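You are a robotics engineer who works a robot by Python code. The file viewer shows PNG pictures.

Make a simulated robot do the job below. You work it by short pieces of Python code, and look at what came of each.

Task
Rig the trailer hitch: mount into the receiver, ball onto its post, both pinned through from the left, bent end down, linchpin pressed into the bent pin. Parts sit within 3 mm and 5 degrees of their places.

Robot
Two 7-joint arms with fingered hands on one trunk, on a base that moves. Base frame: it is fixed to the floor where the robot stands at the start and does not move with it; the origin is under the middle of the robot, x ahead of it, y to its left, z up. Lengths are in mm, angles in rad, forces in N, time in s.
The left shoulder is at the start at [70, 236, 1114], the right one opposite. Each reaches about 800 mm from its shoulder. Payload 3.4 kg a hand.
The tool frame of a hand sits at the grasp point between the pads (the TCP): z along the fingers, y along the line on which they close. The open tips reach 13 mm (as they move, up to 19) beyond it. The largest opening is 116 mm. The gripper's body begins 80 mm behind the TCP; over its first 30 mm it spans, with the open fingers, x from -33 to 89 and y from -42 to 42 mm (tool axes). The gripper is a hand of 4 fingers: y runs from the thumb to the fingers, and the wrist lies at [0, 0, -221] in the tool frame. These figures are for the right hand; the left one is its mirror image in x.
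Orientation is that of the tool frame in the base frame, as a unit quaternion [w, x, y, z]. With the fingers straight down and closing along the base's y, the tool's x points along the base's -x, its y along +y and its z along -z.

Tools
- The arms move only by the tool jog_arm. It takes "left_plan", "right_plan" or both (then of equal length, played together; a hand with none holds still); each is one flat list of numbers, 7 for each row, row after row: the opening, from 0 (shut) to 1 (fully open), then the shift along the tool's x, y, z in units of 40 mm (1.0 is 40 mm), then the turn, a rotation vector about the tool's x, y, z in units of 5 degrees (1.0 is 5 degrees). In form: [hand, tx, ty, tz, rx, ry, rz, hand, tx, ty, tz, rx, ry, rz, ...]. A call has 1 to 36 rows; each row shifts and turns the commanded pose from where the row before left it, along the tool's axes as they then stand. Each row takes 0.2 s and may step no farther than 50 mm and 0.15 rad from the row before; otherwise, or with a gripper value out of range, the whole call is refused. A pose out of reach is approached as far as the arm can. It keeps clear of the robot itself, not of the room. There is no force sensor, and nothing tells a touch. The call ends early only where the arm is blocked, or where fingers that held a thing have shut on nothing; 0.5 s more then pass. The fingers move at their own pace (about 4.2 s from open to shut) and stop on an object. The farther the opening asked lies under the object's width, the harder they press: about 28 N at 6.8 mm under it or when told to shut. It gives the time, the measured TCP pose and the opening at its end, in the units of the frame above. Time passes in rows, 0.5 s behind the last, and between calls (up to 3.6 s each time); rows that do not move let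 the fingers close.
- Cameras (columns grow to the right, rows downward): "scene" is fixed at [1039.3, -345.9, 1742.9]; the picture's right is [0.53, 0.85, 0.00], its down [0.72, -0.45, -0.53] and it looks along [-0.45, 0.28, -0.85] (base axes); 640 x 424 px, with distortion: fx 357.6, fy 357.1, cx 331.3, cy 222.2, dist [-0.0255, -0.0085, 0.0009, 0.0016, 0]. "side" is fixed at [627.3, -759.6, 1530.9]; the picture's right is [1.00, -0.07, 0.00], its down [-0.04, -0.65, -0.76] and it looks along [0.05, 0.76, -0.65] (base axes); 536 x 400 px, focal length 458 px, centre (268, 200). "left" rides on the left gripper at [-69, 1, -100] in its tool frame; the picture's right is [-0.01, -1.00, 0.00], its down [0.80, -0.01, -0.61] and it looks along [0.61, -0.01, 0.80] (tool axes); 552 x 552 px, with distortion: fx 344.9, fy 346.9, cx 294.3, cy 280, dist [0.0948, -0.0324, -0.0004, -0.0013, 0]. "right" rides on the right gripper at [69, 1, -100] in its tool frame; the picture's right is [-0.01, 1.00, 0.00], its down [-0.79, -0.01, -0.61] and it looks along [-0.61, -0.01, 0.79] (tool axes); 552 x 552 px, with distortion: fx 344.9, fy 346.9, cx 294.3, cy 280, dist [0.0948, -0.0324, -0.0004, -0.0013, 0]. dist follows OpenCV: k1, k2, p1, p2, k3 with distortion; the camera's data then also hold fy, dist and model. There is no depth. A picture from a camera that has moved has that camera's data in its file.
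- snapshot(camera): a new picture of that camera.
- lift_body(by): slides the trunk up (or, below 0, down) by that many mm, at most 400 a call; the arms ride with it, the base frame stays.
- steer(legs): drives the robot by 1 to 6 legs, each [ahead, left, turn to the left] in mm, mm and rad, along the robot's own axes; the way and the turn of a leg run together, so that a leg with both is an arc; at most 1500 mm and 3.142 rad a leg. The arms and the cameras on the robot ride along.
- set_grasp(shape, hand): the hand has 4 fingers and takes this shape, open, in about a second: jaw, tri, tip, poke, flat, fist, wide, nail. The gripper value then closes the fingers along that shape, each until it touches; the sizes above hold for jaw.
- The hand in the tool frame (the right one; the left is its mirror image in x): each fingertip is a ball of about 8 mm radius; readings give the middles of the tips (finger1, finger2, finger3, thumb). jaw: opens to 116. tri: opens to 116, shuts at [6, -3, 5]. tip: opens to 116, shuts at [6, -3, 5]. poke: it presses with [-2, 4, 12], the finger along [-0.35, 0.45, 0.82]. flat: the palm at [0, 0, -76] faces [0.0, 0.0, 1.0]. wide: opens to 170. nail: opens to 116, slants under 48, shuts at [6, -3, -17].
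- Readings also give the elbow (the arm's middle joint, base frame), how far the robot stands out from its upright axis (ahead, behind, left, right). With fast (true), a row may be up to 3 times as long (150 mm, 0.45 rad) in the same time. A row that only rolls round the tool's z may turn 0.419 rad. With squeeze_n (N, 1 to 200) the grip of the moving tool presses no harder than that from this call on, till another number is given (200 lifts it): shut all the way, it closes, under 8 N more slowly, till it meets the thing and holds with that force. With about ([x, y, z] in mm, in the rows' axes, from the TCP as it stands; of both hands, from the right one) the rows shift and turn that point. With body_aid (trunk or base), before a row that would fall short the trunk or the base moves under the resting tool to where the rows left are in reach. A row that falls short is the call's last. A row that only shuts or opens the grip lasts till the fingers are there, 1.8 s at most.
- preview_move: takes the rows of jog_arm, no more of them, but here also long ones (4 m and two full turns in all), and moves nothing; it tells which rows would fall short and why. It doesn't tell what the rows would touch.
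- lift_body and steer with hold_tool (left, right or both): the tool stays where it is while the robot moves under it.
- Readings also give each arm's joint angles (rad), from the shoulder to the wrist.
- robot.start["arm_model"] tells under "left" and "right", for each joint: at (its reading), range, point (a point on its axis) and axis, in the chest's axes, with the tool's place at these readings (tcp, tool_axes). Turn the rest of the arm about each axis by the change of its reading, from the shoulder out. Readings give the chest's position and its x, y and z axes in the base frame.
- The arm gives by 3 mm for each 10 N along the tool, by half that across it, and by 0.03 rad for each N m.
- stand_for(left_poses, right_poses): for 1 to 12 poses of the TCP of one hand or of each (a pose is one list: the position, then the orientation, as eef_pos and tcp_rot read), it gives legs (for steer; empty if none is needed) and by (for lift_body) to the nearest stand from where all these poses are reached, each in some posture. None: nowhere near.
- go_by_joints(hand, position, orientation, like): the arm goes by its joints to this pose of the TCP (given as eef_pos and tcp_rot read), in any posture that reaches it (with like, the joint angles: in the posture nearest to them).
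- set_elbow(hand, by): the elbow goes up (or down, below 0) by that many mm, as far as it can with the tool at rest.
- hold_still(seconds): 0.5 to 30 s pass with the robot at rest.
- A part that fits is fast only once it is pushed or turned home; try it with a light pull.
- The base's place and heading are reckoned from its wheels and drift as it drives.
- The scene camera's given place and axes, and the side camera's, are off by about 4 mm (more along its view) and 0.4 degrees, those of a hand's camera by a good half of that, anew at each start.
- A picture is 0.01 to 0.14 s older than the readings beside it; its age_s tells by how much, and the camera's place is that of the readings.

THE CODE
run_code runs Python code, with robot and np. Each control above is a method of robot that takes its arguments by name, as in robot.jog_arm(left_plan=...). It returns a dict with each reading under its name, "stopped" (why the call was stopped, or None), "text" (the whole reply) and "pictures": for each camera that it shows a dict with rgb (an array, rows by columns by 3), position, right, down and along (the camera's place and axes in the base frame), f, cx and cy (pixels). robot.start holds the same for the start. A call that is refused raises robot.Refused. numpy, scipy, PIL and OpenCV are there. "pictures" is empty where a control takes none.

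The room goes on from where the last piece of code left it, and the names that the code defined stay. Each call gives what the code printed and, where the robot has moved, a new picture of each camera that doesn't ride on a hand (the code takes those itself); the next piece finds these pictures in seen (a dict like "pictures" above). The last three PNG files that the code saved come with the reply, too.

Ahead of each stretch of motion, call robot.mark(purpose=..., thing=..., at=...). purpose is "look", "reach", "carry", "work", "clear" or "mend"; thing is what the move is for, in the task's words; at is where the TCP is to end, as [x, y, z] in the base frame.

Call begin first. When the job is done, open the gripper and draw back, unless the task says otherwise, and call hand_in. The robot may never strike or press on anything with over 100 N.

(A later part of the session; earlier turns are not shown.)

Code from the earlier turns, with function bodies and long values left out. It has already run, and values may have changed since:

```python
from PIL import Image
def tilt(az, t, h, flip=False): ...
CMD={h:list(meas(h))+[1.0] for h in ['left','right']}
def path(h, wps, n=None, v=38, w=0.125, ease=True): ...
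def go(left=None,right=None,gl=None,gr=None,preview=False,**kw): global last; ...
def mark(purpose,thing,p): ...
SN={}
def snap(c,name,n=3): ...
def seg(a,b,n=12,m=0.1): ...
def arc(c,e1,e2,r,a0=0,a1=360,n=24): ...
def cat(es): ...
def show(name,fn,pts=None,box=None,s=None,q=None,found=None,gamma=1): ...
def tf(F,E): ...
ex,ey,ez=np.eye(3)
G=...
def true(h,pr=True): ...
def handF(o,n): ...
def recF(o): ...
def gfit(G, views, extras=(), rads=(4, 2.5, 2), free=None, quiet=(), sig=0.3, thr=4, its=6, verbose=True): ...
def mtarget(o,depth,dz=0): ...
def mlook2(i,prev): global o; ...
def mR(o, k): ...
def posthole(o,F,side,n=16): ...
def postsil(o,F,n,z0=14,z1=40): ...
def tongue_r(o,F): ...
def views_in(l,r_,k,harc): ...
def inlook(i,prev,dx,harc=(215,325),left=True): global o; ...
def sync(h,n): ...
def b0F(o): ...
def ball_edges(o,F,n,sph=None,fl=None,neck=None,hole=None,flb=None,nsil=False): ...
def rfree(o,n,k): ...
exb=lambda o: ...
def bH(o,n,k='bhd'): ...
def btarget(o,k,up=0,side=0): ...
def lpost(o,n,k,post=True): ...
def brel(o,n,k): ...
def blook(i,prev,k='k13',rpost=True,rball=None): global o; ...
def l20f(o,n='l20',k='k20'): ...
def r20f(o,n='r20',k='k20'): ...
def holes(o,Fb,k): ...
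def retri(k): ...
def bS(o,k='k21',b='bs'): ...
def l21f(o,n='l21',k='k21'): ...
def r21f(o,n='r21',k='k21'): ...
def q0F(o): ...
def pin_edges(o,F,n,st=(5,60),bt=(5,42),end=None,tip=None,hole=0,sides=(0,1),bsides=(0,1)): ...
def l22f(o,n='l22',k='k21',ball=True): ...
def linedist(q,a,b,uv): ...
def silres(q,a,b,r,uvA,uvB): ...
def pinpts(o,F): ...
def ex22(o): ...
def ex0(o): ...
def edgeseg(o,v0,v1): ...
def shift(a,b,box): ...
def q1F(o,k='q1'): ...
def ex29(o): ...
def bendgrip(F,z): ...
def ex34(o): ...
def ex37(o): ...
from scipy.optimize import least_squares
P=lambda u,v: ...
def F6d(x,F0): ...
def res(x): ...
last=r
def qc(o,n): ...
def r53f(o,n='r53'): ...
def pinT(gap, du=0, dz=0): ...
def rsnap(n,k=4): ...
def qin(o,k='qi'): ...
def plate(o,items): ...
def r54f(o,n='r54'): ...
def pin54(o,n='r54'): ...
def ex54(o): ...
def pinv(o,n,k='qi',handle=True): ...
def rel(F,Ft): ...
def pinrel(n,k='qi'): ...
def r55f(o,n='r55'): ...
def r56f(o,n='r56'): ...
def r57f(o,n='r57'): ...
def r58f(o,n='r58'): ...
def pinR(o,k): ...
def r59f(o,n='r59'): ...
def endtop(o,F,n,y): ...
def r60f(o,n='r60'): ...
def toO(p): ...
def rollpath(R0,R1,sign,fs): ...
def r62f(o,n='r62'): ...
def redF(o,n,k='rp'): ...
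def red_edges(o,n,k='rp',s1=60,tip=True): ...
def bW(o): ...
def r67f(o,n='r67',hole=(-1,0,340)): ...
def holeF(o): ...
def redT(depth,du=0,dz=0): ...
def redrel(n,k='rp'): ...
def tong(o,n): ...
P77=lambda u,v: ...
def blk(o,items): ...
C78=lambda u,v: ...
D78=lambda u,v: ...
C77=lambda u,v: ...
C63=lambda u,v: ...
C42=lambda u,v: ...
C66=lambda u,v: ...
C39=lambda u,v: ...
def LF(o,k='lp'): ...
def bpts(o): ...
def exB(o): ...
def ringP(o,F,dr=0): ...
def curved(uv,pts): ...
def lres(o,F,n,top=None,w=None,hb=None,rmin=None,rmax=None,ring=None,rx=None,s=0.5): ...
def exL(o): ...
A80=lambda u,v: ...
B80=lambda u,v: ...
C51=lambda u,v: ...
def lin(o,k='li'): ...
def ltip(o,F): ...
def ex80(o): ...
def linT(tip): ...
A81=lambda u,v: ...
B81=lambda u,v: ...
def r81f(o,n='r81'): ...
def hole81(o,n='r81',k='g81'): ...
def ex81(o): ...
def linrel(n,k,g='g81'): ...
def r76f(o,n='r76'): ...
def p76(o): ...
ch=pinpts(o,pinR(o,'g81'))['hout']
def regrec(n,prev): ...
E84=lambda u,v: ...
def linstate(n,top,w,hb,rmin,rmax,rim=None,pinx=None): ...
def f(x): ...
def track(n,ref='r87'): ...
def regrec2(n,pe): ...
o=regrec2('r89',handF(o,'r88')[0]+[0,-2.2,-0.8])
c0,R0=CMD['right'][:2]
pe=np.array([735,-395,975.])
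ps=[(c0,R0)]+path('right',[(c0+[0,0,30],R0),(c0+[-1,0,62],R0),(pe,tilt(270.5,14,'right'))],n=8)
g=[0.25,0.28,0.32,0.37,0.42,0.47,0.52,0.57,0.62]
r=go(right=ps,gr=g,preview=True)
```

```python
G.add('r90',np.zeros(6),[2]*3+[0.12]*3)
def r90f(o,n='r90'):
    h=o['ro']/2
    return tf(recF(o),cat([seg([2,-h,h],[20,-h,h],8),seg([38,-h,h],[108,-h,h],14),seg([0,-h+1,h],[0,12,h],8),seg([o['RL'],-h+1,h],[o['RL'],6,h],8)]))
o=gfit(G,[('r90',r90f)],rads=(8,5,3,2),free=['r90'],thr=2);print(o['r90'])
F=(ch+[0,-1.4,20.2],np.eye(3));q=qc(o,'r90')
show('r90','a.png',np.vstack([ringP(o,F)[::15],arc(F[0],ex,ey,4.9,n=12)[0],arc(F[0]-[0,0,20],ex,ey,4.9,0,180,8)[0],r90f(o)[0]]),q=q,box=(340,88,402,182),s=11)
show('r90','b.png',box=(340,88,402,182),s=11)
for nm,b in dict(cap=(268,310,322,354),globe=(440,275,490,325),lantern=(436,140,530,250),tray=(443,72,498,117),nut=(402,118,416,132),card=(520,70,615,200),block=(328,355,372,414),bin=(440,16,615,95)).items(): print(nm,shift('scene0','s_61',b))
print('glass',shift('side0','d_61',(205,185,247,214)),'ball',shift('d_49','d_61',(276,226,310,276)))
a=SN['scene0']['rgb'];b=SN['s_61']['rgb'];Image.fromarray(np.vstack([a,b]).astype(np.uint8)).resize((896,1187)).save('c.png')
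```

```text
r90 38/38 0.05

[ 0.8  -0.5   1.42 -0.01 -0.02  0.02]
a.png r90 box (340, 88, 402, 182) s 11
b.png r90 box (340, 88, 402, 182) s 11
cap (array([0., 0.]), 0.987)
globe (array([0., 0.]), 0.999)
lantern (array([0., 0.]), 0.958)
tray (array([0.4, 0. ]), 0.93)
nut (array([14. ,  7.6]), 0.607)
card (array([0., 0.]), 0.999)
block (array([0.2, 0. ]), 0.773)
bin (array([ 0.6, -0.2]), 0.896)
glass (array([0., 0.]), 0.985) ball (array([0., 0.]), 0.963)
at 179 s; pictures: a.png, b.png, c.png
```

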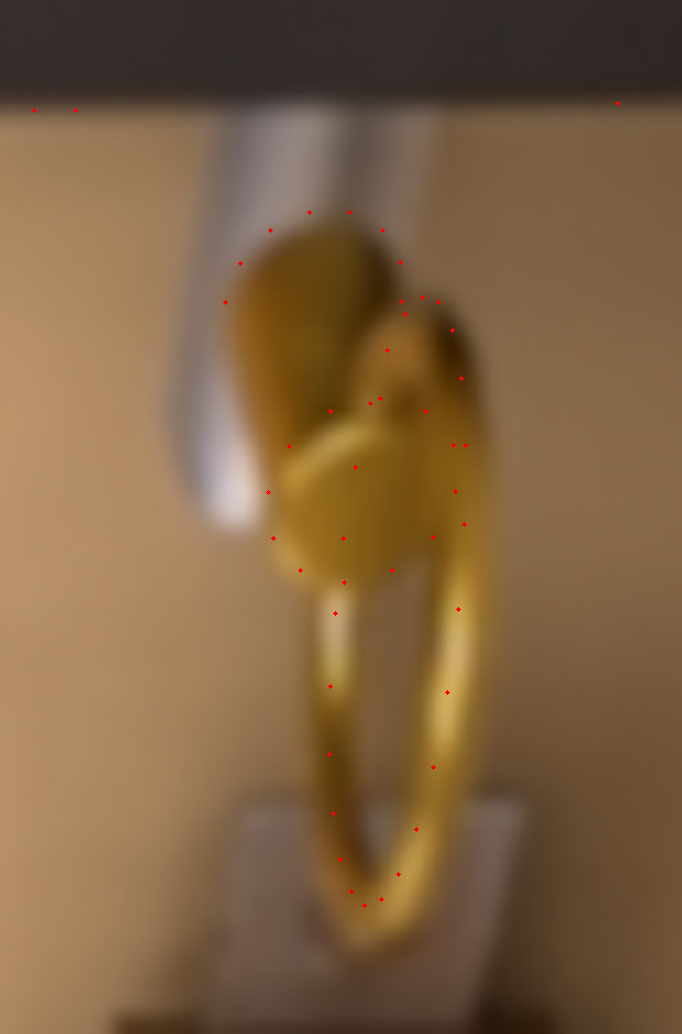

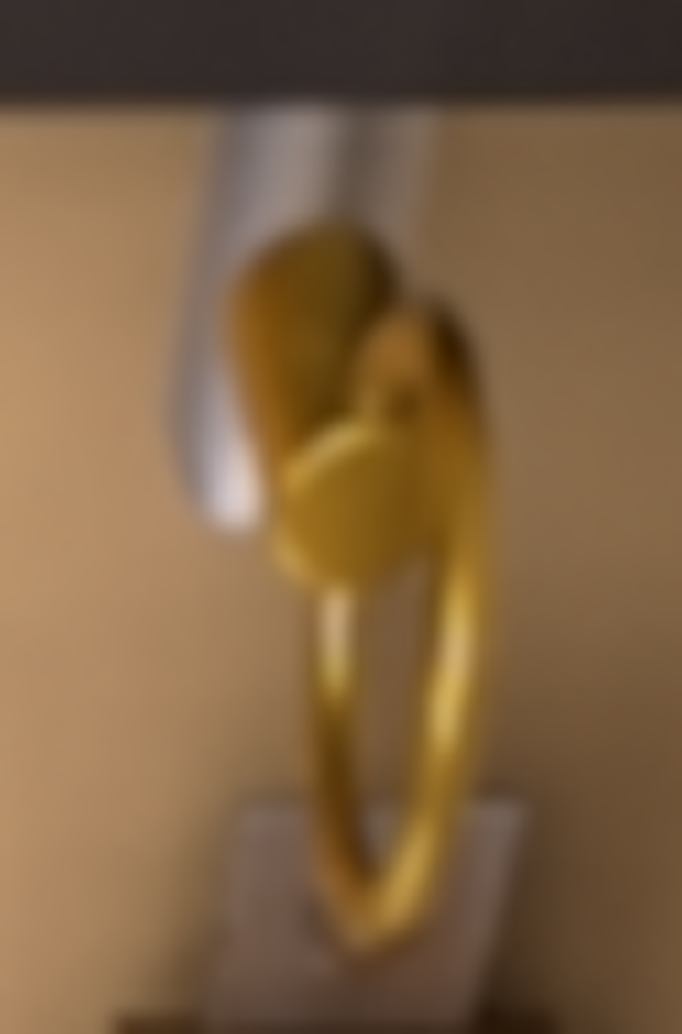

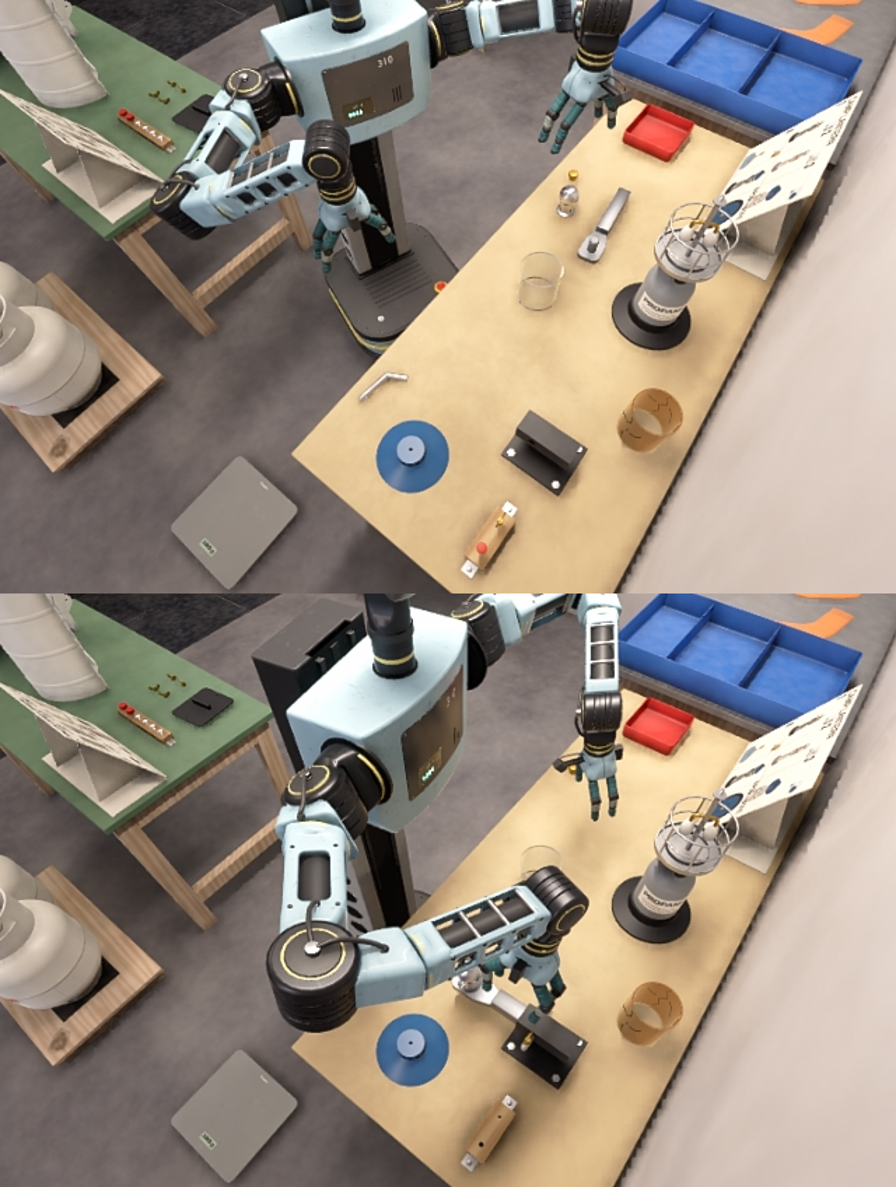

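Request:
hand_in()

```text
Handed in.
```

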